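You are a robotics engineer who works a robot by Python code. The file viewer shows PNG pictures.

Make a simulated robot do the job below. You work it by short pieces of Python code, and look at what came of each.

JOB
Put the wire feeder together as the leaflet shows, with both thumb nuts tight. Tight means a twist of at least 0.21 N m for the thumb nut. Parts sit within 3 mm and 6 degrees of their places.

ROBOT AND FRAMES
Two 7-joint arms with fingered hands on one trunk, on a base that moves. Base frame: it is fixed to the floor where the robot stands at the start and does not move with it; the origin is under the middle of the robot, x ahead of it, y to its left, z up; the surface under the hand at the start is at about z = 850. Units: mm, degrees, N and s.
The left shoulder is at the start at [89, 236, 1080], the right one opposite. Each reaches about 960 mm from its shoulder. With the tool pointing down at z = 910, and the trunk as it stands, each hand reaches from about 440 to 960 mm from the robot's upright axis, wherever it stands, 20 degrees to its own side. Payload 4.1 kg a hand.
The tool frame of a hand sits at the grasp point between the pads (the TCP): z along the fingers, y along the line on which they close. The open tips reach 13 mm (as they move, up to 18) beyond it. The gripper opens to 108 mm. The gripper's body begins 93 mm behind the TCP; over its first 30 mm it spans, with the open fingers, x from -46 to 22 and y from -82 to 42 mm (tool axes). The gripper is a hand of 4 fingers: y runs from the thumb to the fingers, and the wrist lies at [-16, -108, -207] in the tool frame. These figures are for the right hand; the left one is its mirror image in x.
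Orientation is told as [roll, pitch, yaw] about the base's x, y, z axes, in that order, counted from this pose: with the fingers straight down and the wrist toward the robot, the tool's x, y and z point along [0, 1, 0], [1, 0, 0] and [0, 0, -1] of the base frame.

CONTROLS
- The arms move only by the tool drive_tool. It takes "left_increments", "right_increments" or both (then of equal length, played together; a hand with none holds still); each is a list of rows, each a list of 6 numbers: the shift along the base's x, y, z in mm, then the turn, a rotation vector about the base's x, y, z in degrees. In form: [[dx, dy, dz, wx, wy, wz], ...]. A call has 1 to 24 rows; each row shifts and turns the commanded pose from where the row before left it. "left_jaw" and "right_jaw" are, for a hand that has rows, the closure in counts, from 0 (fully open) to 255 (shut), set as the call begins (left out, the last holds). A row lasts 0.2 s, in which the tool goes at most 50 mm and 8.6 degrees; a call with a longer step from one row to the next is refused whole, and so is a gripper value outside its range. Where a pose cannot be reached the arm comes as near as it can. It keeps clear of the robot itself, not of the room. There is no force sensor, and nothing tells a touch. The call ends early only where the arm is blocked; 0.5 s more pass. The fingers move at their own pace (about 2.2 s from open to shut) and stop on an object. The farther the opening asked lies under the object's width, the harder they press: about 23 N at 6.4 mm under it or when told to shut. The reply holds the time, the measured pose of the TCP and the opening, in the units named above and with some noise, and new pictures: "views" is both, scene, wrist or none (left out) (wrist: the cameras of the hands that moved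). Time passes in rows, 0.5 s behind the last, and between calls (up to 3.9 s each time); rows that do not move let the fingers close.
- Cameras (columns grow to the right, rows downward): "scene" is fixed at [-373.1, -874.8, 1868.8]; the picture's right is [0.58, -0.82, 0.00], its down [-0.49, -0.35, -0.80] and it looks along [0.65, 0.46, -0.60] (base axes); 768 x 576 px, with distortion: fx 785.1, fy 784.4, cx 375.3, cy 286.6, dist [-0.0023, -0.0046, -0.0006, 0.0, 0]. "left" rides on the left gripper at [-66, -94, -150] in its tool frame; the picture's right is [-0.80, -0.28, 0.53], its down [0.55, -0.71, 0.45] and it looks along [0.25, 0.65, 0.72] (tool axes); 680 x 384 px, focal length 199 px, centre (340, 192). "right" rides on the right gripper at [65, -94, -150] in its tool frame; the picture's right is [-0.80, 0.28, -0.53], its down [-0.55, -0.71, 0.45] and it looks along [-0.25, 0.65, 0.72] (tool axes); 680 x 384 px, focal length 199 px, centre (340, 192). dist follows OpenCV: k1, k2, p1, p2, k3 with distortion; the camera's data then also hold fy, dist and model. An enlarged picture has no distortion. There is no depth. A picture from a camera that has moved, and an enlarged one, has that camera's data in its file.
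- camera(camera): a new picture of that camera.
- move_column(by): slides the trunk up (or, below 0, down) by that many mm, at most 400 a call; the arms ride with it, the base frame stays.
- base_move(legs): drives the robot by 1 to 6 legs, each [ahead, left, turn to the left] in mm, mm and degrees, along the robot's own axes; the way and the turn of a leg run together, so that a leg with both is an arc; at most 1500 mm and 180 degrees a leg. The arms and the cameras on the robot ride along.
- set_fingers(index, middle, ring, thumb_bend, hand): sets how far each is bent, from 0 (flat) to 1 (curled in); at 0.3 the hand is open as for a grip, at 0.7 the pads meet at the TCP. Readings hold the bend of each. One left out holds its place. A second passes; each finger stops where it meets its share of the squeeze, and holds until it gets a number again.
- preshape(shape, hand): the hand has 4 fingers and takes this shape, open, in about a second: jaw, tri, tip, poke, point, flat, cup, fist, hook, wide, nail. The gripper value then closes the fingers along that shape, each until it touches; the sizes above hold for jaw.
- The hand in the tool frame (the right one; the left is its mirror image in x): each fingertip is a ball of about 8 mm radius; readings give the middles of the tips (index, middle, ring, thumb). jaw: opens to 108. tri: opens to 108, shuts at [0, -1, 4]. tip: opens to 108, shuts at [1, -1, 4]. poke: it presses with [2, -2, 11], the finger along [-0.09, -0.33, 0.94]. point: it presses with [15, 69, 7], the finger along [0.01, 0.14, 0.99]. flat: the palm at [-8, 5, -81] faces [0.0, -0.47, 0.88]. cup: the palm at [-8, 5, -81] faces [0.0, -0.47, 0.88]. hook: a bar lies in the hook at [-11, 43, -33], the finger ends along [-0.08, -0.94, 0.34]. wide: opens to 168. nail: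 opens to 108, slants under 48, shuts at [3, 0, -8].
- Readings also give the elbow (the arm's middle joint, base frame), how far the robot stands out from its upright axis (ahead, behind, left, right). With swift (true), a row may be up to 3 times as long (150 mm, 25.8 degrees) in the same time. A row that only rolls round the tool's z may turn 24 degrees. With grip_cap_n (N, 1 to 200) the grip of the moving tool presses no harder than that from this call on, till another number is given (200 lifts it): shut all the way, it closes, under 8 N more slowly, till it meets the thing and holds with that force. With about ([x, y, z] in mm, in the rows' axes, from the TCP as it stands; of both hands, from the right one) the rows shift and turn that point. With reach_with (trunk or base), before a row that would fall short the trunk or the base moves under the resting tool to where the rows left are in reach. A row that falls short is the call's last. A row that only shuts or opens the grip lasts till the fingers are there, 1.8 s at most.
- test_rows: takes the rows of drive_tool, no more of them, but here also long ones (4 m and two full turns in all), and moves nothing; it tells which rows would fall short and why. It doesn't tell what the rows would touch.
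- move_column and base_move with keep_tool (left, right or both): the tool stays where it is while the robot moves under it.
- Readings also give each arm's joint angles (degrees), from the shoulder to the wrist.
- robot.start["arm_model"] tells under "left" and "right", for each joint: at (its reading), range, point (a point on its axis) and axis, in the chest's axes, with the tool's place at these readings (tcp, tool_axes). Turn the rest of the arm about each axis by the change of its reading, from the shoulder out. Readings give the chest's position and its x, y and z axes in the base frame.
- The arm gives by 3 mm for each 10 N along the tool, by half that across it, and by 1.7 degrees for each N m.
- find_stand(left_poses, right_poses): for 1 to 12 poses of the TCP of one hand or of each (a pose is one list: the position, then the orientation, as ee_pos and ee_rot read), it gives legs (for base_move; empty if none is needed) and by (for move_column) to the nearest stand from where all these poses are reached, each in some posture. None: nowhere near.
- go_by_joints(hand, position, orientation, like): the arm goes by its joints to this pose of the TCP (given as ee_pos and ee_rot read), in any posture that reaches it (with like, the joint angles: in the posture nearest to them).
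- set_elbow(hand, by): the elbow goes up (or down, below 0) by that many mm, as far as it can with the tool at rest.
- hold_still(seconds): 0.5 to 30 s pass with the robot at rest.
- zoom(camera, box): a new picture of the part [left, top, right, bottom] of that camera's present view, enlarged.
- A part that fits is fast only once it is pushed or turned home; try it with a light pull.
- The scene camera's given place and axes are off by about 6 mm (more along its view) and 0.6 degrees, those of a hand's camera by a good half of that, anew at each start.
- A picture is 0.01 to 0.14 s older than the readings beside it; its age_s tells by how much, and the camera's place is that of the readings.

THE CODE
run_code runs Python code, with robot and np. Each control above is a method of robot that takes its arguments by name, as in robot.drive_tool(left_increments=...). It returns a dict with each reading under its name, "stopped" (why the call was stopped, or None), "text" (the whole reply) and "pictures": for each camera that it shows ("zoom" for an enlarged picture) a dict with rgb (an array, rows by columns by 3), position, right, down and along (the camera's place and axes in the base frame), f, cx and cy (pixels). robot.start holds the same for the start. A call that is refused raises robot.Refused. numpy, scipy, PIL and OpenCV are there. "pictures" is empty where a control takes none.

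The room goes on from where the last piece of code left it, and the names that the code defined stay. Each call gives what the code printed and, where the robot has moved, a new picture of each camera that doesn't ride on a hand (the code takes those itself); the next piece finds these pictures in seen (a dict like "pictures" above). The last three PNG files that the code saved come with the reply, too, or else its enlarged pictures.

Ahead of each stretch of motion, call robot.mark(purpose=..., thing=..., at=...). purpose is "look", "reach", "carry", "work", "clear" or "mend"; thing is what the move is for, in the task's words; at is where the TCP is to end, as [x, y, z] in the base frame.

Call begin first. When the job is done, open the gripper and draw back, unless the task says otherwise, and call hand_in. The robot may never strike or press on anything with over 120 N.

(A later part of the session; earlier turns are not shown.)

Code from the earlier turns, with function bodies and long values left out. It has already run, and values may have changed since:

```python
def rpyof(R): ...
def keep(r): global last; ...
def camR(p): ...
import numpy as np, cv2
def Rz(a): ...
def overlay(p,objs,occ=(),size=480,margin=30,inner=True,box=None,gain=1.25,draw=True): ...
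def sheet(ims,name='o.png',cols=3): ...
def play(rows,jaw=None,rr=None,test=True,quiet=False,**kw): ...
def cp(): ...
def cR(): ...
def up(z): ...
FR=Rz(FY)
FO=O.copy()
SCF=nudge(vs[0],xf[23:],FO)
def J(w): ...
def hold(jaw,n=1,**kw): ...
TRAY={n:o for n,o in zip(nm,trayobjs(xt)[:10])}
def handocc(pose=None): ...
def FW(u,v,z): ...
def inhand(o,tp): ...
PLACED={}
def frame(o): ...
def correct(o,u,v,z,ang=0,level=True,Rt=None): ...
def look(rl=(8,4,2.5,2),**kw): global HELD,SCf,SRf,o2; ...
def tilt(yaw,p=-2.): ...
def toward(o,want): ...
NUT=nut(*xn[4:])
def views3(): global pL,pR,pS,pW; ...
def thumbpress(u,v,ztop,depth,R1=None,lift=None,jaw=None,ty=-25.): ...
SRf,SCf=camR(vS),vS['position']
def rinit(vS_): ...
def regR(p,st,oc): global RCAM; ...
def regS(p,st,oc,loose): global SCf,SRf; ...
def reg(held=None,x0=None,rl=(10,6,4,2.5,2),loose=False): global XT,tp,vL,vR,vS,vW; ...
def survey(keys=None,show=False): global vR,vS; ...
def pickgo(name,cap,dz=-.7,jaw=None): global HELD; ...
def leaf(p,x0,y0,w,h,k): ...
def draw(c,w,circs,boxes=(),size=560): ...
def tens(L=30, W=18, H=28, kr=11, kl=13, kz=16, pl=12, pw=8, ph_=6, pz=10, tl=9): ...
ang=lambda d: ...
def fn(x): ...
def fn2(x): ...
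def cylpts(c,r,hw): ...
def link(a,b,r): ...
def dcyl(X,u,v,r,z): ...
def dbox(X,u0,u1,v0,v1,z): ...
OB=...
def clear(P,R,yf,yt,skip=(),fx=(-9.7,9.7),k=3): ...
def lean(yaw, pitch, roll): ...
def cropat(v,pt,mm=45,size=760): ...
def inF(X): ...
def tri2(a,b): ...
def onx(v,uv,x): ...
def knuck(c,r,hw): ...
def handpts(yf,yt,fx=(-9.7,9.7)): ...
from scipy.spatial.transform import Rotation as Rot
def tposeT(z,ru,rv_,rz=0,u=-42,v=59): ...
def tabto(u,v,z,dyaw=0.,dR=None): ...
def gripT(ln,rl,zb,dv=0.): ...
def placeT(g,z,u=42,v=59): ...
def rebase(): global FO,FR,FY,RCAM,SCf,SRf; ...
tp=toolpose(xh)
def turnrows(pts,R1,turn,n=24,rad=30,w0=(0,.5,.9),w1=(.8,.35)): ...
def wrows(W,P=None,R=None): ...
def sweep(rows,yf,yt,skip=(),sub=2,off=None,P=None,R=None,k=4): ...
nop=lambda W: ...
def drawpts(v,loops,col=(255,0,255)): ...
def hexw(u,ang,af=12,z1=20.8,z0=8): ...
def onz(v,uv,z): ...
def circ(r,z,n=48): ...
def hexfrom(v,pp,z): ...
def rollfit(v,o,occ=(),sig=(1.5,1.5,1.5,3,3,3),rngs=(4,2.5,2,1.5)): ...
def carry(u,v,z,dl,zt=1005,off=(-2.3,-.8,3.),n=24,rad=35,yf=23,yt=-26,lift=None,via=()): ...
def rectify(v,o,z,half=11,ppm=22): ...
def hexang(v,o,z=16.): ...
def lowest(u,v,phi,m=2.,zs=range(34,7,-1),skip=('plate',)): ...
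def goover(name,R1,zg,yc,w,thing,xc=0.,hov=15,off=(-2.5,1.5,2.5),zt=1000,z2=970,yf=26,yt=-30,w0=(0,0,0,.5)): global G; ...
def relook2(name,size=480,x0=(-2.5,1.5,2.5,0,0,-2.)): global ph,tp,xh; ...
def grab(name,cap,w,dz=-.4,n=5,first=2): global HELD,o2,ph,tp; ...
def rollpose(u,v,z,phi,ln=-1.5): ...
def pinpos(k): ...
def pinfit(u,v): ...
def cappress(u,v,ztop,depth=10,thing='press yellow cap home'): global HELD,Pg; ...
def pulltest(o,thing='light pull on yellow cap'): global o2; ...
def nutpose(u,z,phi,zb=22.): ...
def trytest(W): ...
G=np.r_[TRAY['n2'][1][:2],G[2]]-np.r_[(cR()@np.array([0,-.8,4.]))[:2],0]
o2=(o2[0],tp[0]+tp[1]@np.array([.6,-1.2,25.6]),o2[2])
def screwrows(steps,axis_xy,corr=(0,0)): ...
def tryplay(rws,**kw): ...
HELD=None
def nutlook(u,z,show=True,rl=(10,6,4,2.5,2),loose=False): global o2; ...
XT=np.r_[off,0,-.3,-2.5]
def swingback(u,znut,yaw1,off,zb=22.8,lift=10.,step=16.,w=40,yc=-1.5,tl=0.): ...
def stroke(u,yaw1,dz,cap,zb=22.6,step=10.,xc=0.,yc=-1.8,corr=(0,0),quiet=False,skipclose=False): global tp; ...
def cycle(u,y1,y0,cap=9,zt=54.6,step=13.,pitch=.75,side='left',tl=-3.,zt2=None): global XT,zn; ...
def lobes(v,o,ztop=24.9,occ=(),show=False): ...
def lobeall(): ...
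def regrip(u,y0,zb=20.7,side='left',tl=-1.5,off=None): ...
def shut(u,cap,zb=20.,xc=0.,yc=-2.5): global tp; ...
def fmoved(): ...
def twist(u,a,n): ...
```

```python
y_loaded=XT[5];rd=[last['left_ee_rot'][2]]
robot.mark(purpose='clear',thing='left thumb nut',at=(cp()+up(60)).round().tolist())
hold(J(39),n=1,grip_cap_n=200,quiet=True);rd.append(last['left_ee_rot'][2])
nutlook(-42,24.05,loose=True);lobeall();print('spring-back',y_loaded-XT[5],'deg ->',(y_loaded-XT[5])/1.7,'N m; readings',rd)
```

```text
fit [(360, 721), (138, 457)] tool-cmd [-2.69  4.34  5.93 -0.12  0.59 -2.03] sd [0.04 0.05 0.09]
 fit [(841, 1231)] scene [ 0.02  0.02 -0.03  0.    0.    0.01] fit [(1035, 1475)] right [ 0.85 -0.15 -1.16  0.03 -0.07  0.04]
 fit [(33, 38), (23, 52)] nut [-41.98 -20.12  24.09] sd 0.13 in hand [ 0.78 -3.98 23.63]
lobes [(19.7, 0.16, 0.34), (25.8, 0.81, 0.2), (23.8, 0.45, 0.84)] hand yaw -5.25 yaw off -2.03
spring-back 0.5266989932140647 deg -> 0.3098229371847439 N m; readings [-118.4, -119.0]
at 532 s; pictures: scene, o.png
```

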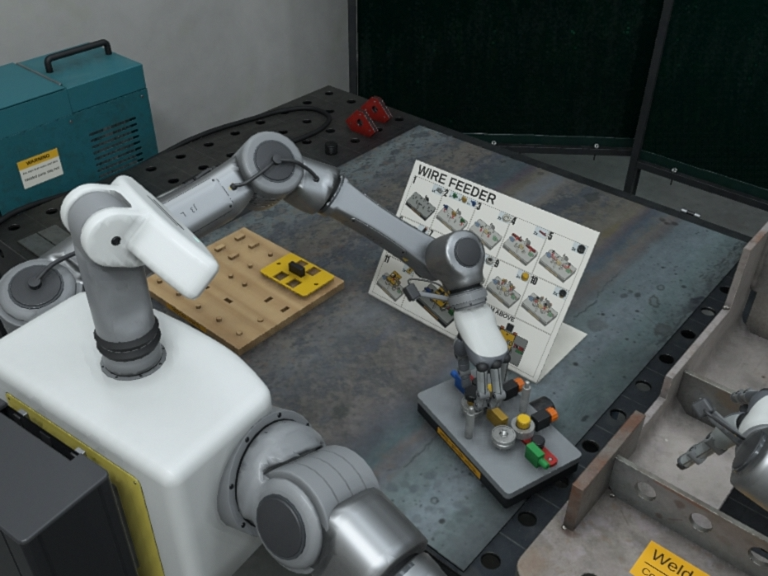

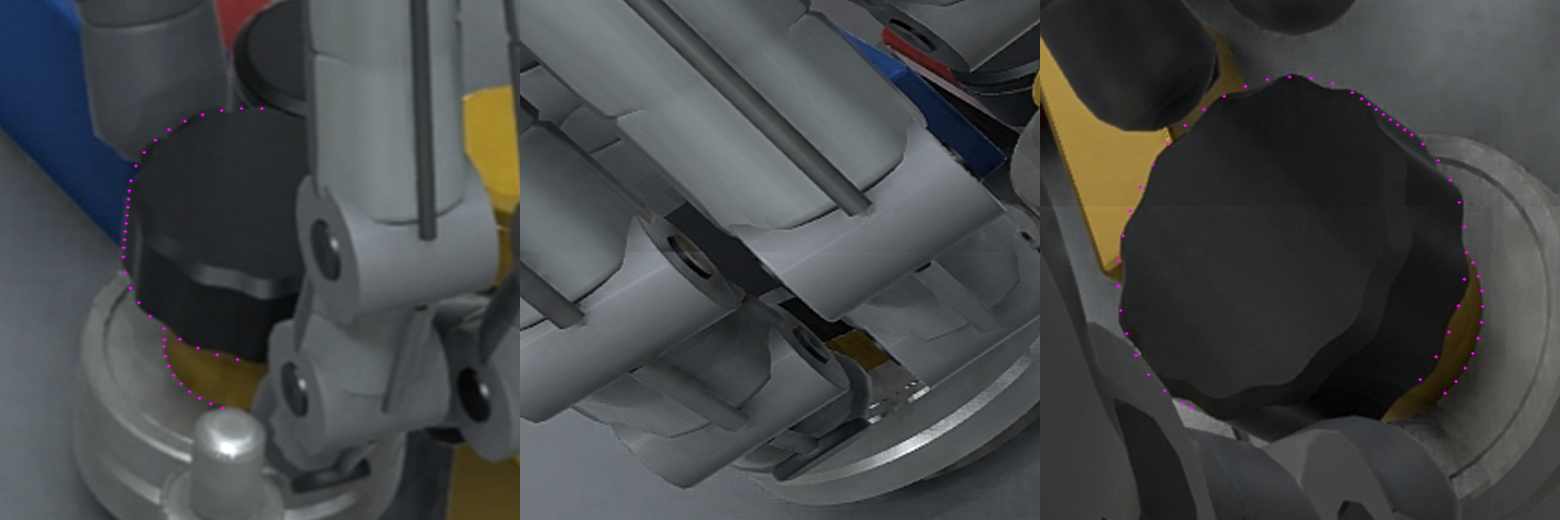

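```python
robot.mark(purpose='work',thing='tighten left thumb nut',at=FW(-42,-20,48).round().tolist())
shut(-42,200,yc=-2.8);nutlook(-42,24.05,show=False,loose=True);lobeall();y0=XT.copy()
twist(-42,-31,6);print(XT-y0)
```

```text
shut at 19.8 [[-9.6, 14.9, 4.2], [10.8, 15.7, 3.1], [27.3, -5.3, -68.8], [0.8, -22.2, 2.7]]
 fit [(360, 713), (140, 420)] tool-cmd [-3.08  4.68  5.96  0.06  0.55 -2.1 ] sd [0.04 0.05 0.08]
 fit [(884, 1221)] scene [-0.02 -0.02  0.02 -0.    0.   -0.01] fit [(1012, 1475)] right [ 0.79 -0.17 -1.16  0.05 -0.08  0.04]
 fit [(19, 22), (6, 7), (21, 31)] nut [-41.9  -20.24  24.07] sd 0.15 in hand [ 0.49 -3.28 23.66]
lobes [(23.9, 0.45, 0.36), (25.0, 0.29, 0.15), (24.4, 0.35, 0.49)] hand yaw -5.32 yaw off -2.1
reading yaw off -0.9 19.6 [[-8.9, 16.3, 4.0], [10.5, 14.2, 4.5], [26.9, -4.7, -71.3], [1.1, -23.1, 3.3]]
 fit [(372, 764), (103, 340)] tool-cmd [-2.22  4.15  6.7  -0.13  0.65 -1.17] sd [0.05 0.06 0.12]
 fit [(899, 1274)] scene [ 0.02 -0.01 -0.03 -0.    0.01  0.  ] fit [(1060, 1522)] right [ 1.01 -0.71 -1.43  0.04 -0.05  0.04]
 fit [(4, 5), (13, 16), (20, 31)] nut [-42.06 -19.79  23.92] sd 0.16 in hand [-0.13 -3.3  24.53]
feeder moved [ 0.57 -0.22 -0.79] [ 0.01 -0.14  0.01]
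lobes [(18.6, 0.76, 0.25), (4.2, 0.4, 0.35), (2.4, 0.2, 0.54)] hand yaw -35.4 yaw off -1.17
[ 0.86 -0.53  0.74 -0.19  0.1   0.93]
at 536 s; pictures: scene, o.png
```

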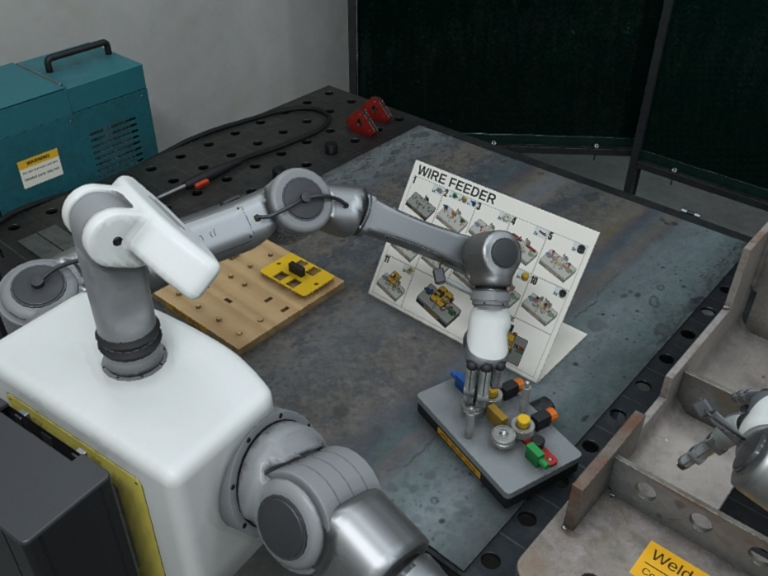

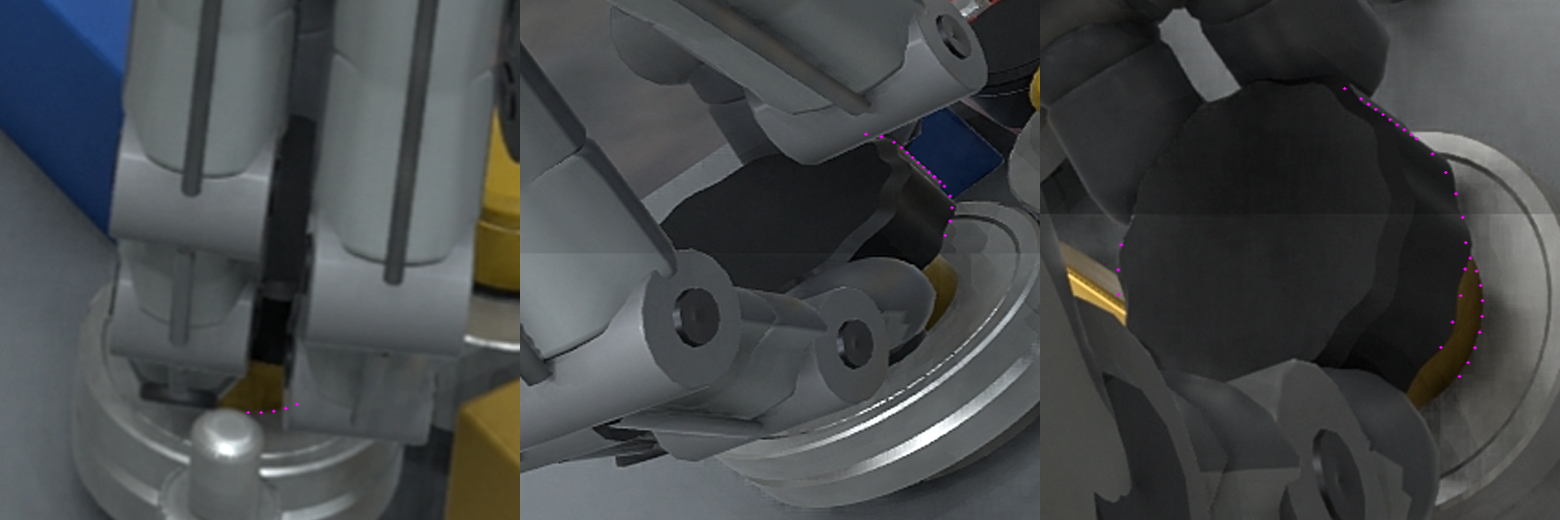

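```python
PLACED['nL']=(FR,FW(-42,-20,24.0),NUT);OB['nL']=('c',-42,-20,16,49.9)
yl=XT[5]
robot.mark(purpose='clear',thing='left thumb nut',at=(cp()+up(60)).round().tolist())
hold(J(37),n=1,grip_cap_n=200,quiet=True)
views3();reg(None,x0=XT,rl=(6,4,2.5,2));print('spring-back',yl-XT[5],(yl-XT[5])/1.7,last['left_ee_rot'][2]-rpyof(cR())[2]);o2=PLACED['nL'];lobeall()
R1=tilt(10,0)
rows=goover('n1',R1,871+22.8+3.7,-1.5,44,'thumb nut',hov=17,off=(-3,5.5,4.5),yf=25,yt=-26.5,z2=978,zt=1008,w0=(0,0,.3,.8))
t=robot.test_rows(left_increments=rows.tolist())['text'];print(t[:200])
sheet([cropat(vL,FW(-42,-20,40),30,300)['rgb']],'k.png')
```

```text
fit [(389, 779), (122, 360)] tool-cmd [-2.47  5.39  6.4   0.07  0.39 -1.99] sd [0.04 0.06 0.1 ]
 fit [(895, 1258)] scene [-0.    0.02 -0.    0.    0.    0.  ] fit [(1074, 1536)] right [ 0.81 -0.14 -1.13  0.03 -0.08  0.05]
spring-back 0.8202931494250352 0.4825253820147266 -1.8000000000002103
lobes [(26.2, 1.14, 0.18), (4.2, 0.35, 0.43), (5.1, 0.39, 0.77)] hand yaw -36.22 yaw off -1.99
max 39.798934477612356 6.5
max step 39.8 8.32
[('nL', (1.1, 0)), ('postF', (7.2, 0)), ('pinF', (7.6, 0)), ('thrL', (67.6, 3))]
every row is in reach
left fingertips at the last pose, as now bent (base frame): [[618.0, 276.0, 909.0], [616.0, 294.0, 910.0], [581.0, 308.0, 975.0], [566.0, 280.0, 911.0]]
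at 538 s; pictures: scene, k.png
```

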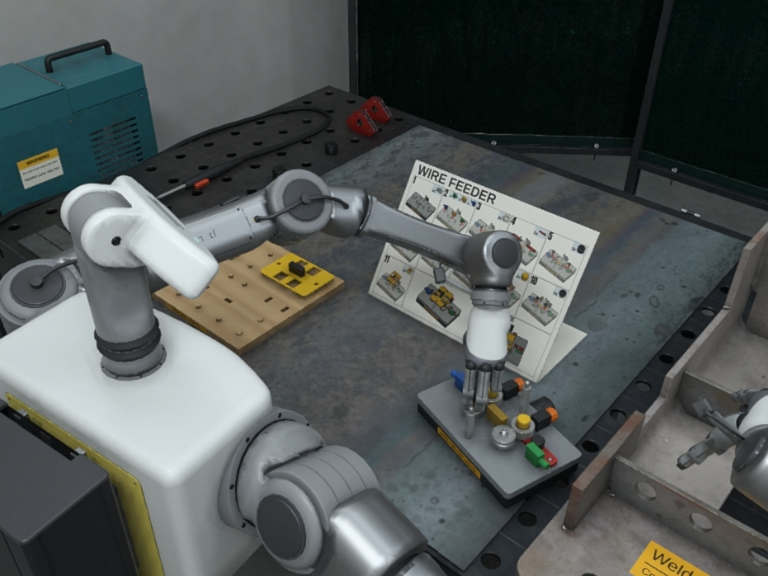

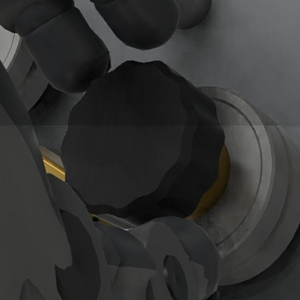

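```python
robot.mark(purpose='reach',thing='second thumb nut',at=G.round().tolist())
play(rows);relook2('n1',x0=(-3,5.5,4.5,0,0,-2.3))
```

```text
t543.4  cmd[594.3 276.6 910. ] yaw 10.0 err[-5.   3.9  4.9] open 36.0 tips [[-9.1, 25.0, 4.3], [8.8, 25.0, 4.0], [1.8, -25.9, 2.7]] q [93, 82, -140, 78, -32, 9, 158] 
 fit [(273, 346), (33, 50)] tool-cmd [-4.14  6.76  4.33 -0.38 -0.32 -2.48  0.01 -0.04] [0.2  0.09 0.25]
at 543 s; pictures: scene, o.png
```

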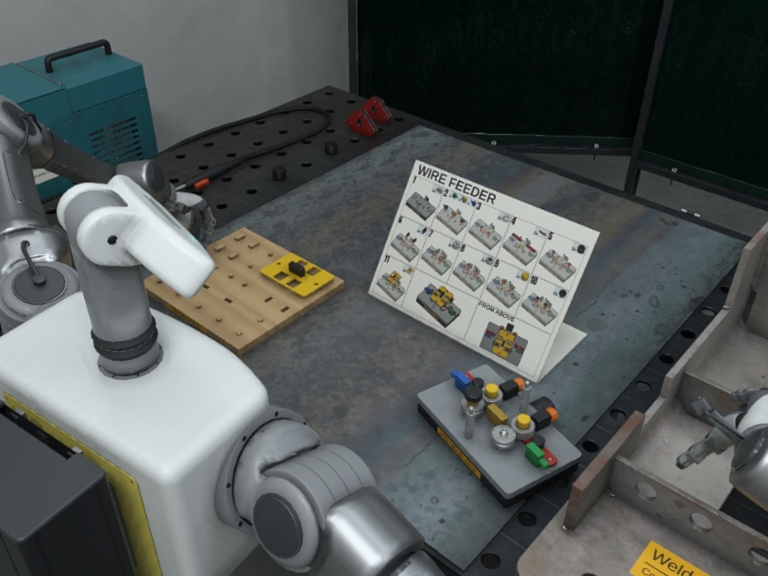

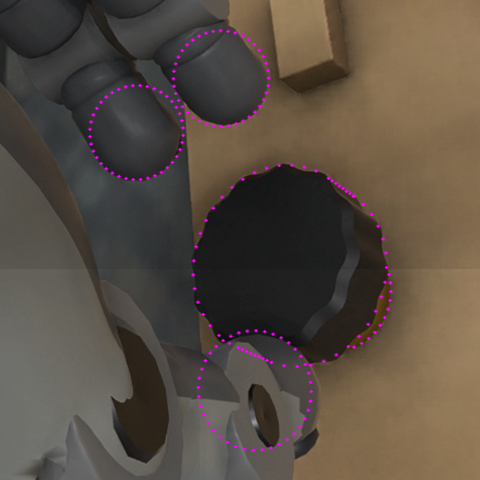

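```python
G=np.r_[TRAY['n1'][1][:2],G[2]]-np.r_[(cR()@np.array([0,-1.5,4.]))[:2],0]
grab('n1',9,43,dz=.5)
print(last['left_opening'],last['left_fingertips'],last['left_joint angles'])
o2=(o2[0],tp[0]+tp[1]@np.array([HELD[1][0]*.7,-2.3,25.3]),o2[2]);HELD=inhand(o2,tp)
rows,Pw=carry(42,-20,41,50,off=(-3.3,5.6,4.8),yf=19,yt=-23,zt=1015)
t=robot.test_rows(left_increments=rows.tolist())['text'];print(t[:400])
```

```text
t546.2  cmd[595.4 275.3 893.7] yaw 10.0 err[-3.6  5.5  4.8] open 25.5 tips [[-9.3, 17.7, 3.5], [9.2, 17.1, 4.2], [0.9, -24.1, 3.1]] q [90, 81, -138, 77, -31, 7, 158] 
 fit [(24, 35)] moved [ 0.79 -0.51 -0.04 -0.1   0.08 -0.  ] in hand [-0.25 -2.47 27.03]
25.5 [[-9.3, 17.7, 3.5], [9.2, 17.1, 4.2], [26.5, -7.7, -63.4], [0.9, -24.1, 3.1]] [89.6, 81.2, -137.7, 76.7, -31.2, 7.2, 157.8]
max 45.281746913384794 6.5
max step 45.3 2.58
[('pinF', (19.7, 23)), ('postF', (20.6, 23)), ('brass', (23.8, 23)), ('ycR', (32.1, 22))]
every row is in reach
left fingertips at the last pose, as now bent (base frame): [[485.0, -529.0, 963.0], [470.0, -521.0, 963.0], [441.0, -533.0, 1029.0], [455.0, -560.0, 963.0]]
at 546 s; pictures: scene, o.png
```

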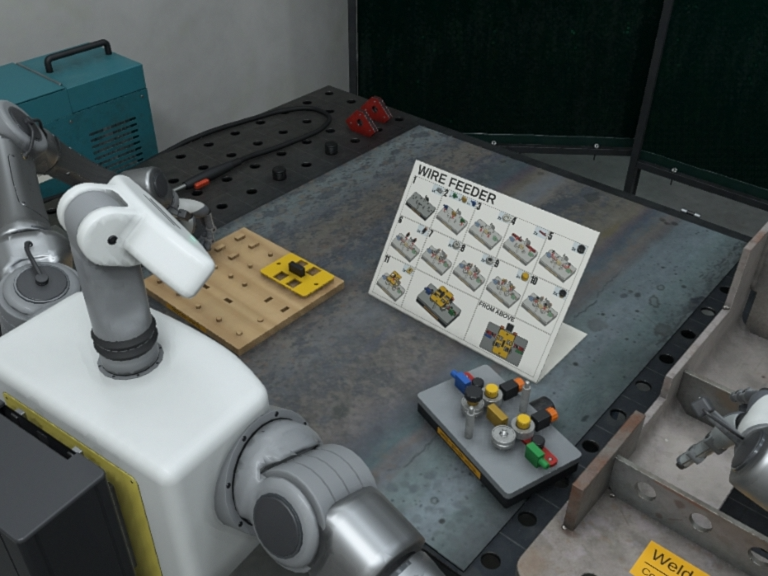

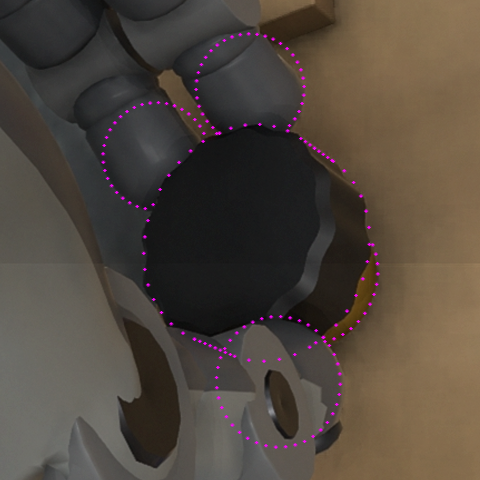

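```python
robot.mark(purpose='carry',thing='thumb nut to the right shaft',at=(Pw-up(12)).round().tolist())
play(rows);XT=np.array([-3.3,5.6,4.8,0,-.3,-2.4]);look(rl=(14,10,6,4,2.5,2),rngs=(12,8,5,3,2),sig=(2,2,2,3,3,.01));print(clear(tp[0],tp[1],19,-23))
```

```text
t554.1  cmd[ 470.8 -544.4  962.7] yaw 60.0 err[-1.6  5.6  2.6] open 23.9 tips [[-8.6, 16.4, 4.0], [8.5, 15.5, 3.8], [0.9, -24.1, 3.1]] q [110, -12, -94, 69, 93, -100, 156] 
 fit [(1137, 1479), (325, 622)] tool-cmd [-1.68  6.15  5.31 -0.18 -0.34 -2.17] sd [0.05 0.05 0.1 ]
 fit [(712, 996)] scene [-0.01  0.02 -0.    0.    0.    0.01] fit [(809, 1138)] right [ 0.84 -0.12 -1.16  0.06 -0.06  0.04]
 fit [(17, 30), (22, 25), (26, 36)] d [ 0.82  1.26 -0.43  1.25 -0.59  0.  ] sd [0.14 0.06 0.15 0.37 0.66 0.01] 
  pose in feeder [ 41.88 -17.28  41.1 ] [  1.05  -0.85 164.08]
  in hand [-1.77 -3.   25.74]
[('pinF', 21.6), ('postF', 22.7), ('brass', 24.4)]
at 554 s; pictures: scene, o.png
```

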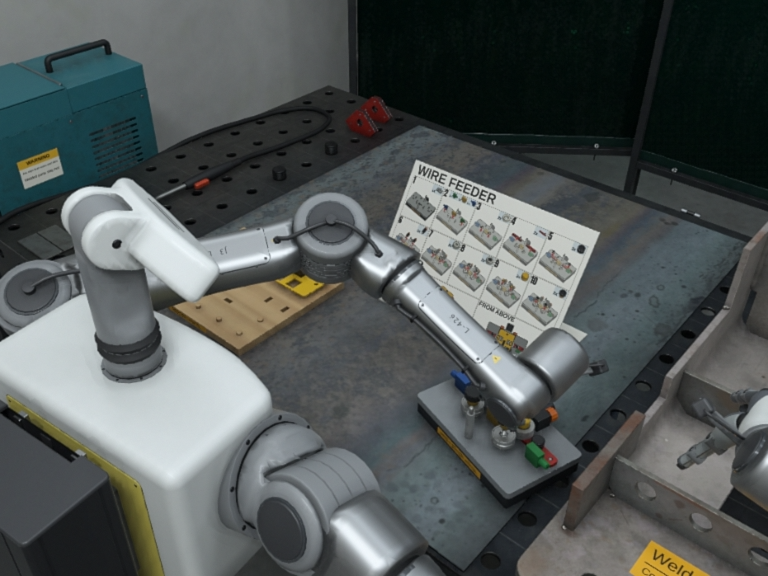

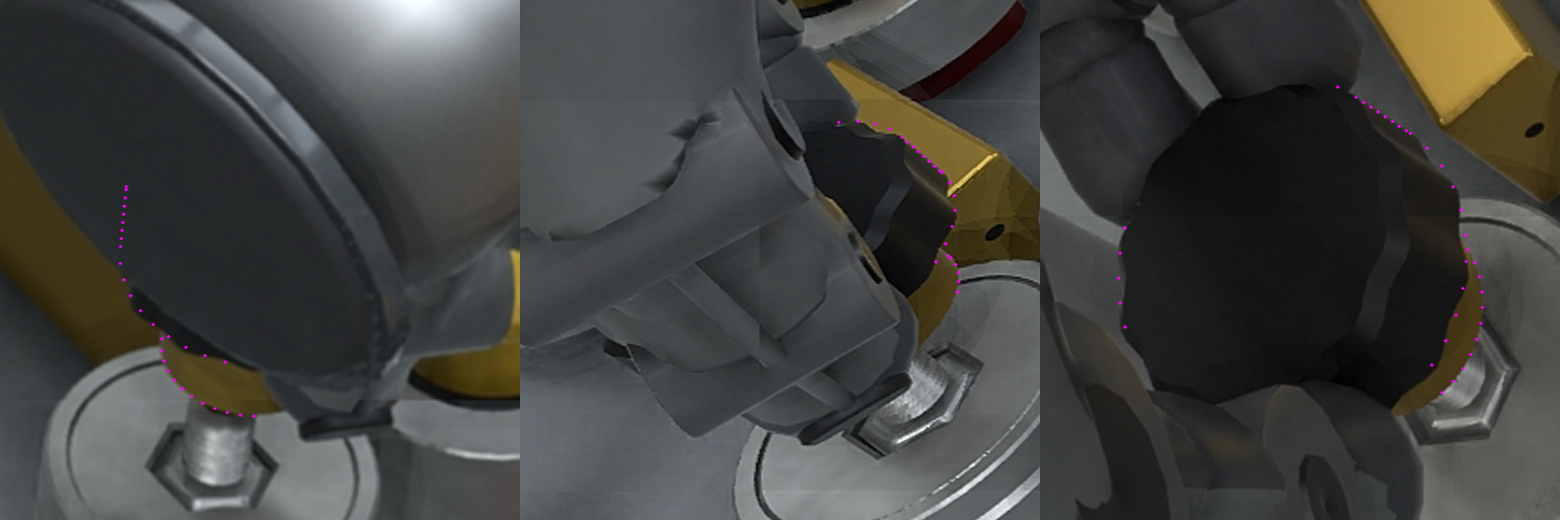

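```python
P,R=correct(o2,42,-19.8,36.8,ang=frame(o2)[1][2],level=False)
play(wrows([(np.r_[P[:2],P[2]+1.5],R,2),(P,None,1)]))
look(rl=(6,4,2.5,2),rngs=(8,5,3,2),sig=(2,2,2,2,2,.01))
e=np.array(frame(o2)[0][:2])-[42,-20]
if np.linalg.norm(e)<1.3:
    z0=XT[2];P,R=correct(o2,42,-20,35.3,level=False)
    play(wrows([(P,R,2),(P-up(7.3),None,4)]))
    look(rl=(6,4,2.5,2),rngs=(12,8,5,3,2),sig=(2,2,3,2,2,.01));print('pushed',XT[2]-z0,clear(tp[0],tp[1],17,-24))
```

```text
t555.2  cmd[ 468.4 -543.5  958.4] yaw 60.0 err[-2.8  5.2  4.5] open 23.9 tips [[-8.6, 16.4, 4.0], [8.5, 15.5, 3.8], [0.9, -24.1, 3.1]] q [109, -11, -94, 70, 93, -100, 157] 
 fit [(1137, 1492), (290, 573)] tool-cmd [-2.11  6.68  5.9  -0.12 -0.35 -2.14] sd [0.04 0.01 0.08]
 fit [(670, 929)] scene [ 0.01 -0.   -0.    0.    0.   -0.01] fit [(787, 1114)] right [ 0.85 -0.23 -1.21  0.07 -0.06  0.06]
 fit [(17, 30), (21, 25), (26, 36)] d [-0.12  0.   -0.12  0.11 -0.19 -0.  ] sd [0.14 0.06 0.16 0.35 0.65 0.01] 
  pose in feeder [ 41.57 -20.39  37.26] [  1.14  -0.97 164.11]
  in hand [-1.78 -2.91 25.86]
t556.9  cmd[ 468.6 -544.1  949.1] yaw 60.0 err[-1.6  5.6  5. ] open 24.0 tips [[-10.1, 15.4, 4.5], [8.5, 15.5, 3.8], [0.6, -23.0, 3.0]] q [108, -12, -95, 69, 92, -100, 157] 
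 fit [(1085, 1406), (243, 492)] tool-cmd [-1.77  6.36  6.49 -0.17 -0.42 -2.16] sd [0.04 0.04 0.09]
 fit [(544, 842)] scene [ 0.01 -0.   -0.    0.    0.   -0.  ] fit [(730, 1012)] right [ 0.66 -0.03 -1.05  0.1  -0.08  0.05]
 fit [(12, 27), (18, 23), (26, 34)] d [-0.26 -0.05  0.06 -1.42  0.72 -0.  ] sd [0.16 0.06 0.19 0.43 0.77 0.01] 
  pose in feeder [ 41.78 -19.82  28.65] [ -0.19  -0.27 164.08]
  in hand [-1.43 -2.58 25.8 ]
pushed 0.5884792475890244 [('brass', 12.1), ('thrR', 16.6), ('drR', 16.8)]
at 557 s; pictures: scene, o.png
```

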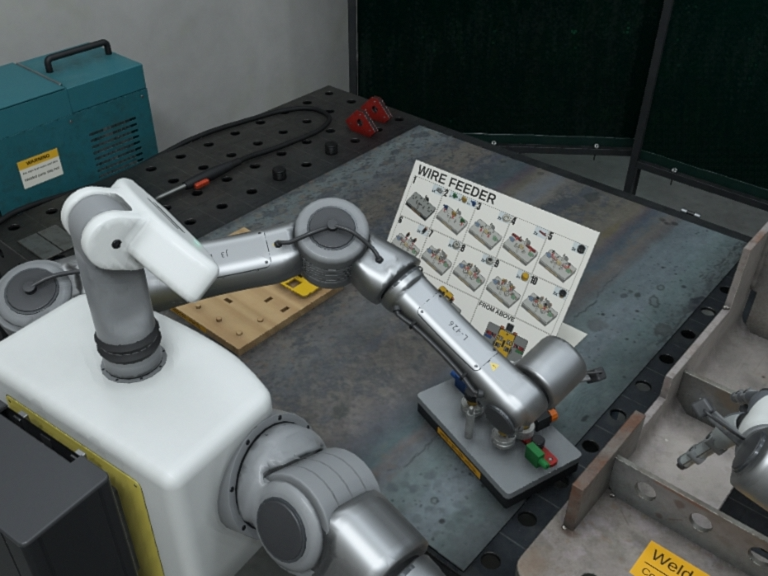

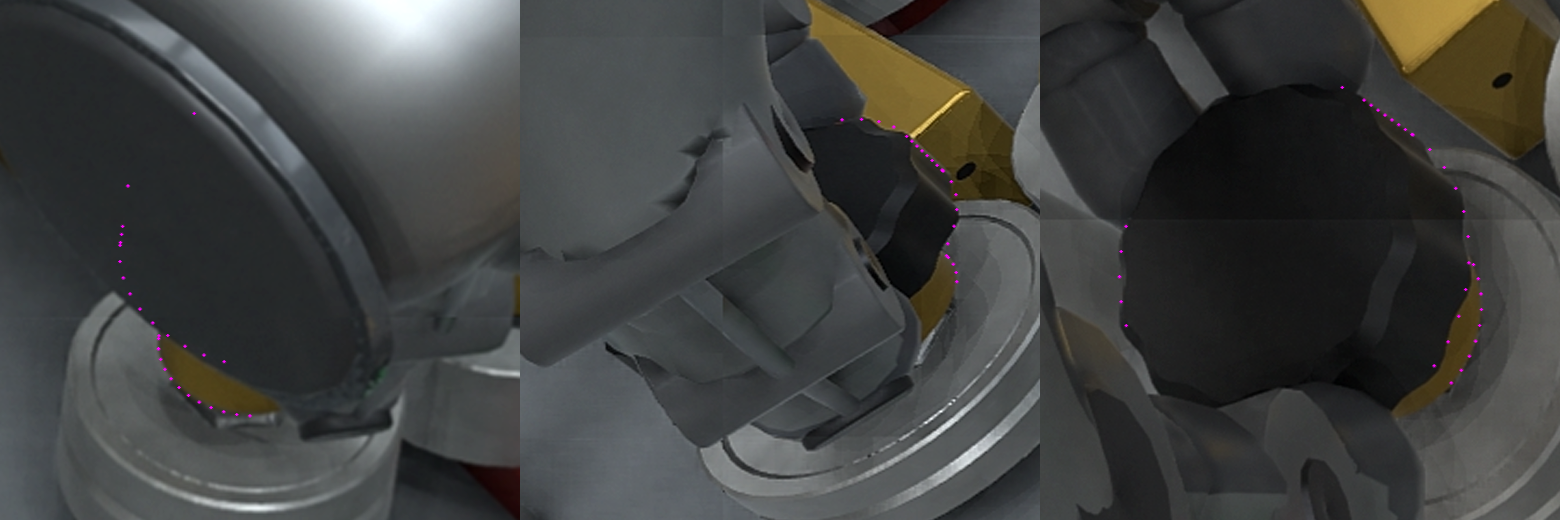

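```python
n=20;wt=np.ones(n);wt[0]=wt[-1]=.5;wt/=wt.sum();dz=np.zeros(n);dz[0]=-.8;dz[13:17]=-.3
rws=screwrows([(-212*a,b) for a,b in zip(wt,dz)],FW(42,-20,0));print(sweep(rws,16.5,-23.5,off=tp[0]-cp()))
robot.mark(purpose='work',thing='screw right thumb nut on',at=FW(42,-20,53).round().tolist())
play(rws,swift=True)
HELD=None;zn=nutlook(42,28.1,show=False)
off=np.array([-1.9,6.4,5.7]);rws=swingback(42,zn,62,off,zb=22.6,lift=8,tl=0.,yc=-2.);print(sweep(rws,26,-27.5,off=off))
print(robot.test_rows(left_increments=rws.tolist())['text'][:200])
sheet([overlay(v,[o2],[handocc(tp)],size=400) for v in (vS,vR,vL)],'k.png')
```

```text
[('ycR', (0.7, 10)), ('rpinR', (7.5, 10)), ('brass', (10.4, 17)), ('pinF', (10.8, 10))]
t561.4  cmd[ 466.5 -549.8  947.1] yaw -152.0 err[-2.1  5.3  5.4] open 24.1 tips [[-8.9, 14.9, 4.1], [9.9, 15.6, 4.1], [2.4, -23.8, 3.0]] q [107, -7, -136, 39, 11, 79, 57] 
 fit [(632, 1036), (119, 253)] tool-cmd [-3.1   6.41  7.52  0.    0.47 -2.29] sd [0.03 0.03 0.08]
 fit [(877, 1118)] scene [-0.1   0.06 -0.   -0.01 -0.    0.03] fit [(681, 984)] right [ 1.15 -0.1  -0.8   0.07 -0.12  0.01]
 fit [(3, 3), (11, 19), (28, 37)] nut [ 42.3  -20.26  28.23] sd 0.14 in hand [-0.79 -3.75 25.22]
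[('brass', (9.6, 0)), ('ycR', (9.6, 8)), ('pinF', (11.0, 8)), ('prR', (14.7, 0))]
every row is in reach
left fingertips at the last pose, as now bent (base frame): [[482.0, -533.0, 950.0], [466.0, -523.0, 950.0], [441.0, -531.0, 1025.0], [453.0, -561.0, 951.0]]
at 561 s; pictures: scene, k.png
```

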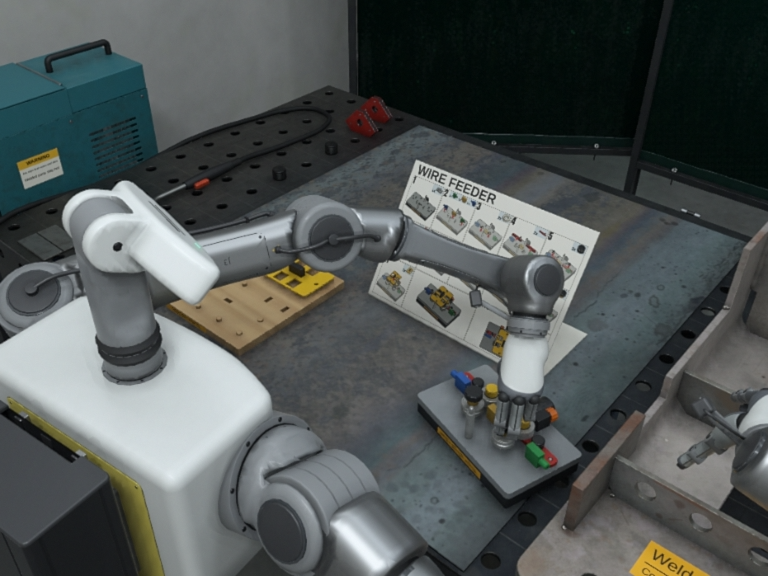

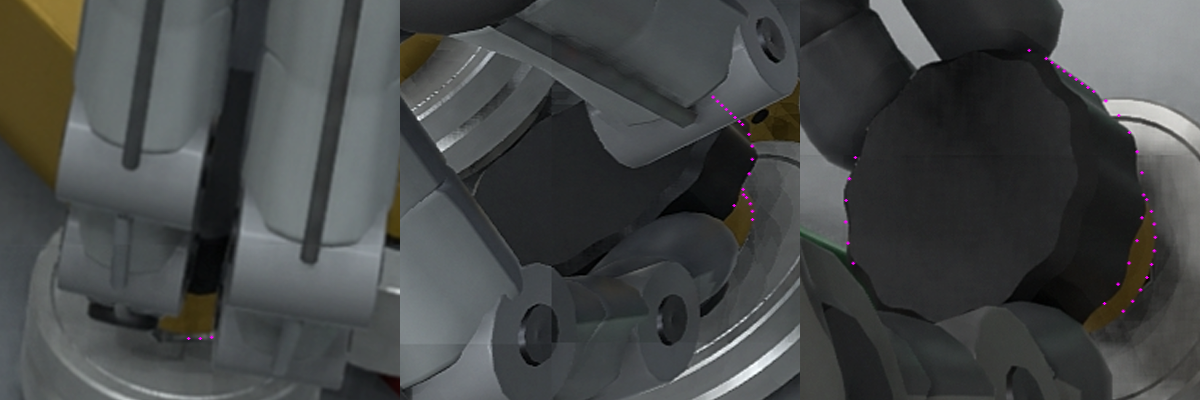

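```python
rws=swingback(42,zn,62,off,zb=22.6,lift=8,tl=-3.,yc=-2.)
robot.mark(purpose='reach',thing='right thumb nut, new grip',at=(cp()+rws[:,:3].sum(0)+off).round().tolist())
play(rws,jaw=J(39),grip_cap_n=200,swift=True,quiet=True)
XT=np.r_[off,-.1,-.4,-2.2];ZR=[float(nutlook(42,zn))];print(ZR)
for i in range(2):
    ZR.append(cycle(42,-152,62,zt=53.5,side='right'));print(ZR)
    if not .35<ZR[-2]-ZR[-1]<1.2: break
```

```text
fit [(1106, 1498), (303, 633)] tool-cmd [-1.35  5.98  6.86 -0.24 -0.04 -2.16] sd [0.04 0.05 0.09]
 fit [(506, 847)] scene [ 0.13 -0.07 -0.    0.   -0.   -0.05] fit [(615, 887)] right [ 1.2  -0.22 -0.56  0.15 -0.06  0.02]
 fit [(27, 44), (10, 17), (33, 49)] nut [ 41.77 -19.79  28.15] sd 0.14 in hand [ 0.59 -3.01 27.42]
[28.149727936618888]
shut at 23.1 [[-10.5, 16.7, 4.6], [9.7, 17.6, 5.4]] [2.3, -25.5, 2.8]
[('ycR', (2.3, 9)), ('rpinR', (8.7, 9)), ('pinF', (9.8, 9)), ('brass', (10.4, 15))]
end of stroke 21.2 [-1.1  3.4  4. ] -1.9
Traceback (most recent call last):
  File "code235", line 6, in <module>
    ZR.append(cycle(42,-152,62,zt=53.5,side='right'));print(ZR)
              ~~~~~^^^^^^^^^^^^^^^^^^^^^^^^^^^^^^^^^
  File "code219", line 26, in cycle
    play(rws,jaw=J(39),grip_cap_n=200,swift=True,quiet=True)
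    ~~~~^^^^^^^^^^^^^^^^^^^^^^^^^^^^^^^^^^^^^^^^^^^^^^^^^^^^
RuntimeError: left hand would fall short: row 17 (row 17: the arm would meet the robot's body; short by 2.0 mm and 4.0 degrees; another posture of the arm reaches the last pose; with reach_with the robot looks for a place from which the rows are in reach)
left fingertips at the last pose, as now bent (base frame): [[483.0, -532.0, 948.0], [466.0, -523.0, 949.0], [437.0, -535.0, 1023.0], [454.0, -560.0, 948.0]]
at 572 s; pictures: scene, o.png
```

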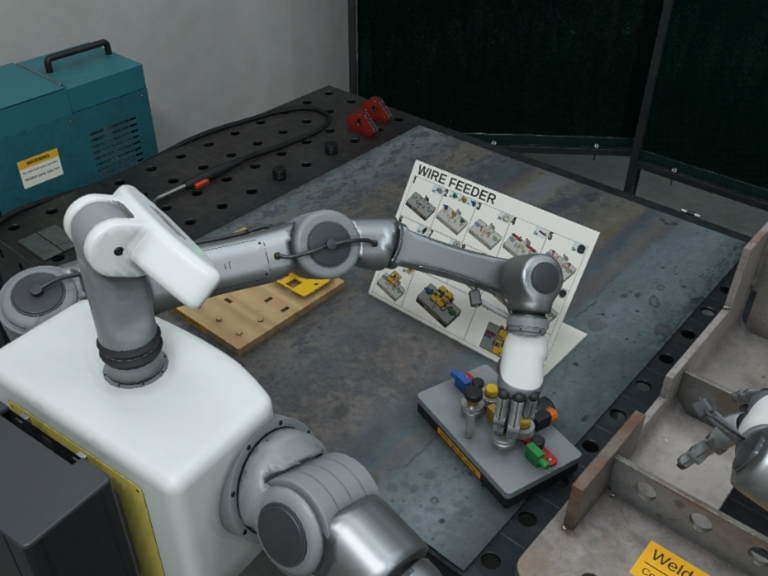

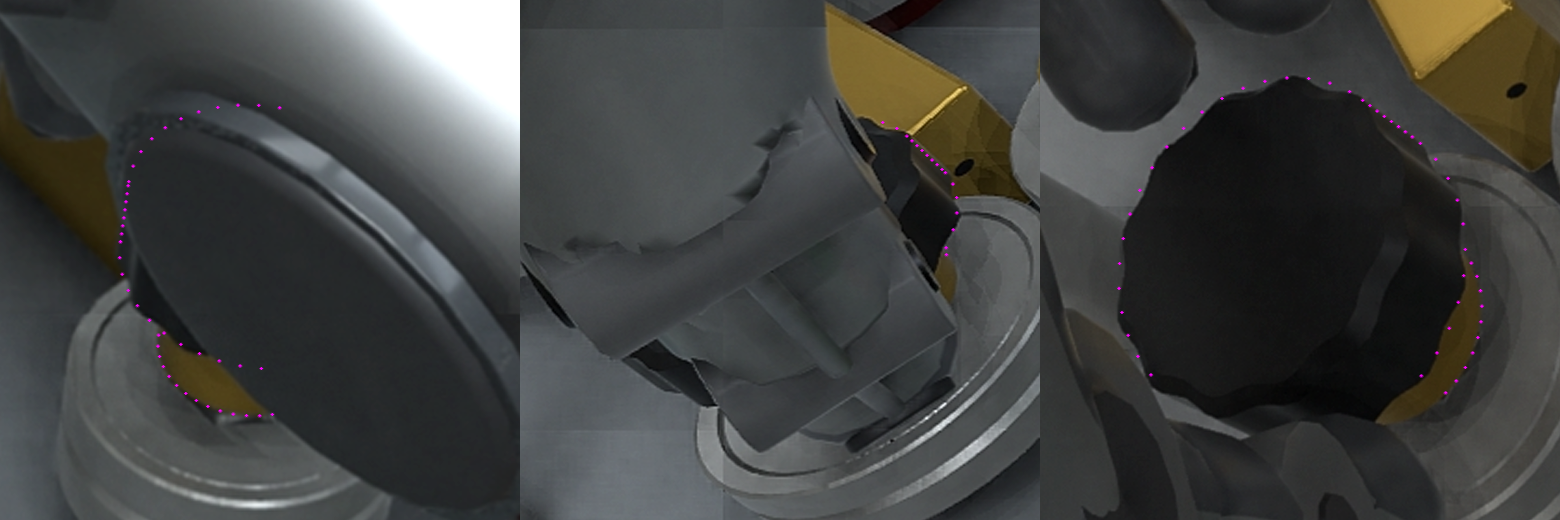

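```python
def backto(u,z,y0,zb,tl=-3.,lift=8,side='right',off=None,ymin=-200):
    off=XT[:3].copy() if off is None else np.array(off)
    while True:
        rws=swingback(u,z,y0+5,off,zb=zb,lift=lift,tl=tl,yc=-2.)
        if robot.test_rows(left_increments=rws.tolist())['text'].startswith('every row'): break
        y0-=5
    rws=swingback(u,z,y0,off,zb=zb,lift=lift,tl=tl,yc=-2.);print('back to',y0,sweep(rws,26,-27.5,off=off))
    robot.mark(purpose='reach',thing='%s thumb nut, new grip'%side,at=(cp()+rws[:,:3].sum(0)+off).round().tolist())
    play(rws,jaw=J(39),grip_cap_n=200,swift=True,quiet=True);print(last['left_joint angles'],last['chest position'])
    return float(nutlook(u,z))
def cycle(u,y1,y0,cap=9,zt=53.5,step=13.,pitch=.72,side='right',tl=-3.,zt2=None):
    robot.mark(purpose='work',thing='screw %s thumb nut on'%side,at=FW(u,-20,zt).round().tolist())
    z=frame(o2)[0][2];zb=max(22.3,zt-3.7-z)
    stroke(u,y1,-.3,cap,zb=zb,step=step,quiet=True,yc=-2.2);print('end of stroke',last['left_opening'],np.round(np.array(last['left_ee_pos'])-cp(),1),np.round(last['left_ee_rot'][2]-rpyof(cR())[2],1))
    return backto(u,z-pitch,y0,max((zt if zt2 is None else zt2)-3.7-z+pitch,20 if zt2 else 22.3),tl=tl,side=side)
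ZR.append(backto(42,27.4,55,22.4));print(ZR)
if .3<ZR[-2]-ZR[-1]<1.2: ZR.append(cycle(42,-152,55));print(ZR)
```

```text
back to 55 [('pinF', (8.7, 8)), ('brass', (10.1, 0)), ('ycR', (10.6, 8)), ('postF', (14.5, 7))]
[108.2, -12.4, -94.1, 70.4, 88.2, -102.1, 153.8] [-55.1, -299.9, 1204.9]
 fit [(973, 1364), (278, 612)] tool-cmd [-2.82  6.    6.57 -0.05  0.02 -2.15] sd [0.04 0.05 0.1 ]
 fit [(470, 791)] scene [ 0.02  0.02  0.    0.    0.   -0.  ] fit [(584, 882)] right [ 0.91  0.09 -1.03  0.16  0.01  0.02]
 fit [(12, 35), (22, 31), (33, 57)] nut [ 42.05 -19.85  27.69] sd 0.18 in hand [-1.34 -2.45 25.43]
[28.149727936618888, 27.69431971101926]
shut at 22.6 [[-10.4, 16.8, 5.5], [8.7, 17.9, 4.8]] [2.1, -25.1, 2.8]
[('ycR', (1.9, 8)), ('rpinR', (8.2, 4)), ('brass', (10.0, 14)), ('pinF', (10.0, 8))]
end of stroke 21.4 [-1.2  6.   4.6] -2.4
back to 55 [('pinF', (8.4, 8)), ('brass', (9.7, 0)), ('ycR', (10.3, 8)), ('postF', (14.3, 7))]
[109.1, -12.3, -94.8, 70.3, 89.2, -101.2, 153.5] [-55.7, -300.6, 1205.2]
 fit [(963, 1341), (289, 623)] tool-cmd [-2.4   5.87  6.97 -0.19  0.03 -2.19] sd [0.04 0.05 0.1 ]
 fit [(491, 830)] scene [ 0.02 -0.01 -0.   -0.    0.   -0.02] fit [(595, 878)] right [ 0.95  0.14 -1.09  0.16  0.01  0.05]
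 fit [(10, 37), (14, 28), (28, 51)] nut [ 42.09 -19.85  26.99] sd 0.2 in hand [ 0.3  -3.54 26.77]
[28.149727936618888, 27.69431971101926, 26.9857117347276]
at 587 s; pictures: scene, o.png
```

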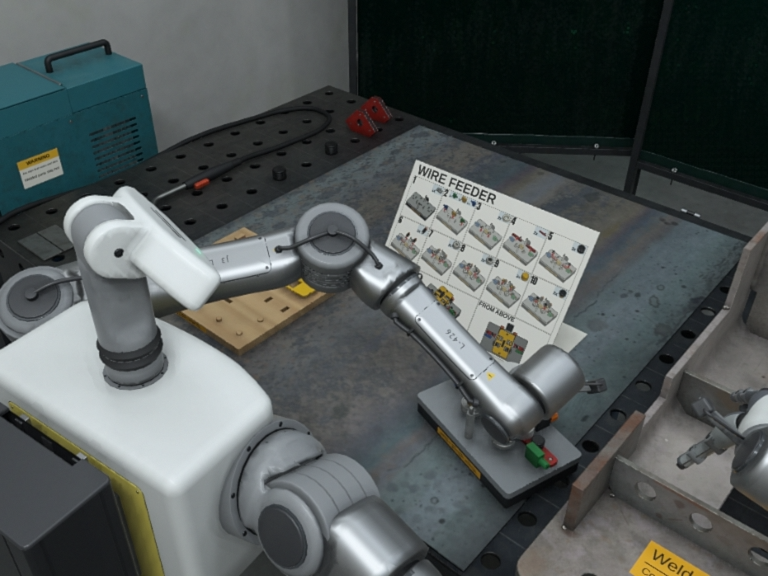

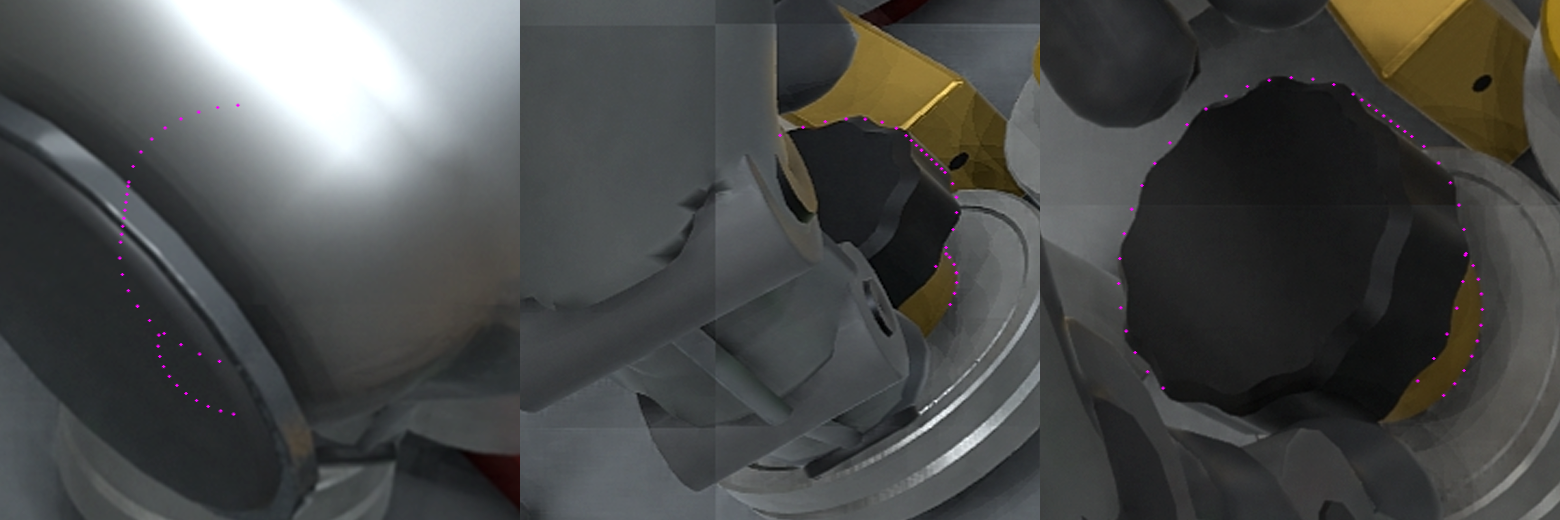

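```python
for i in range(2):
    ZR.append(cycle(42,-152,55,zt=53.2));print(ZR)
    if not .3<ZR[-2]-ZR[-1]<1.3: break
```

```text
shut at 25.7 [[-8.9, 17.1, 3.5], [9.2, 18.2, 4.7]] [0.4, -23.6, 3.1]
[('ycR', (1.4, 8)), ('rpinR', (7.8, 4)), ('brass', (9.5, 14)), ('pinF', (9.9, 8))]
end of stroke 22.3 [-2.8  5.8  5.4] -2.4
back to 55 [('pinF', (8.2, 8)), ('brass', (9.2, 0)), ('ycR', (10.0, 8)), ('postF', (14.1, 7))]
[108.3, -12.5, -94.3, 69.9, 88.2, -101.9, 153.2] [-56.2, -300.8, 1204.4]
 fit [(950, 1314), (304, 619)] tool-cmd [-1.24  5.17  7.   -0.06 -0.01 -2.29] sd [0.04 0.05 0.1 ]
 fit [(500, 831)] scene [ 0.01 -0.01 -0.   -0.    0.   -0.02] fit [(587, 870)] right [ 0.84 -0.24 -0.96  0.17 -0.01  0.06]
 fit [(7, 38), (17, 26), (24, 46)] nut [ 42.17 -19.78  26.48] sd 0.21 in hand [ 1.11 -3.62 26.6 ]
[28.149727936618888, 27.69431971101926, 26.9857117347276, 26.479350987192106]
shut at 22.6 [[-9.8, 16.3, 5.2], [8.9, 18.0, 4.7]] [2.3, -26.3, 2.6]
[('ycR', (1.4, 8)), ('rpinR', (7.8, 4)), ('brass', (9.5, 14)), ('pinF', (9.9, 8))]
end of stroke 20.7 [-1.8  4.5  4.7] -2.1
back to 55 [('pinF', (8.2, 8)), ('brass', (9.2, 0)), ('ycR', (10.0, 8)), ('postF', (14.1, 7))]
[108.3, -12.4, -94.5, 70.4, 88.6, -101.7, 153.7] [-56.2, -299.1, 1207.6]
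 fit [(978, 1356), (288, 615)] tool-cmd [-1.77  6.5   7.35 -0.07  0.08 -2.11] sd [0.04 0.05 0.1 ]
 fit [(485, 796)] scene [-0.03  0.04  0.    0.    0.    0.04] fit [(605, 879)] right [ 0.91  0.13 -1.08  0.16  0.01  0.02]
 fit [(7, 35), (22, 31), (27, 51)] nut [ 42.16 -19.81  25.72] sd 0.2 in hand [-1.45 -4.25 27.65]
[28.149727936618888, 27.69431971101926, 26.9857117347276, 26.479350987192106, 25.7228997405756]
at 608 s; pictures: scene, o.png
```

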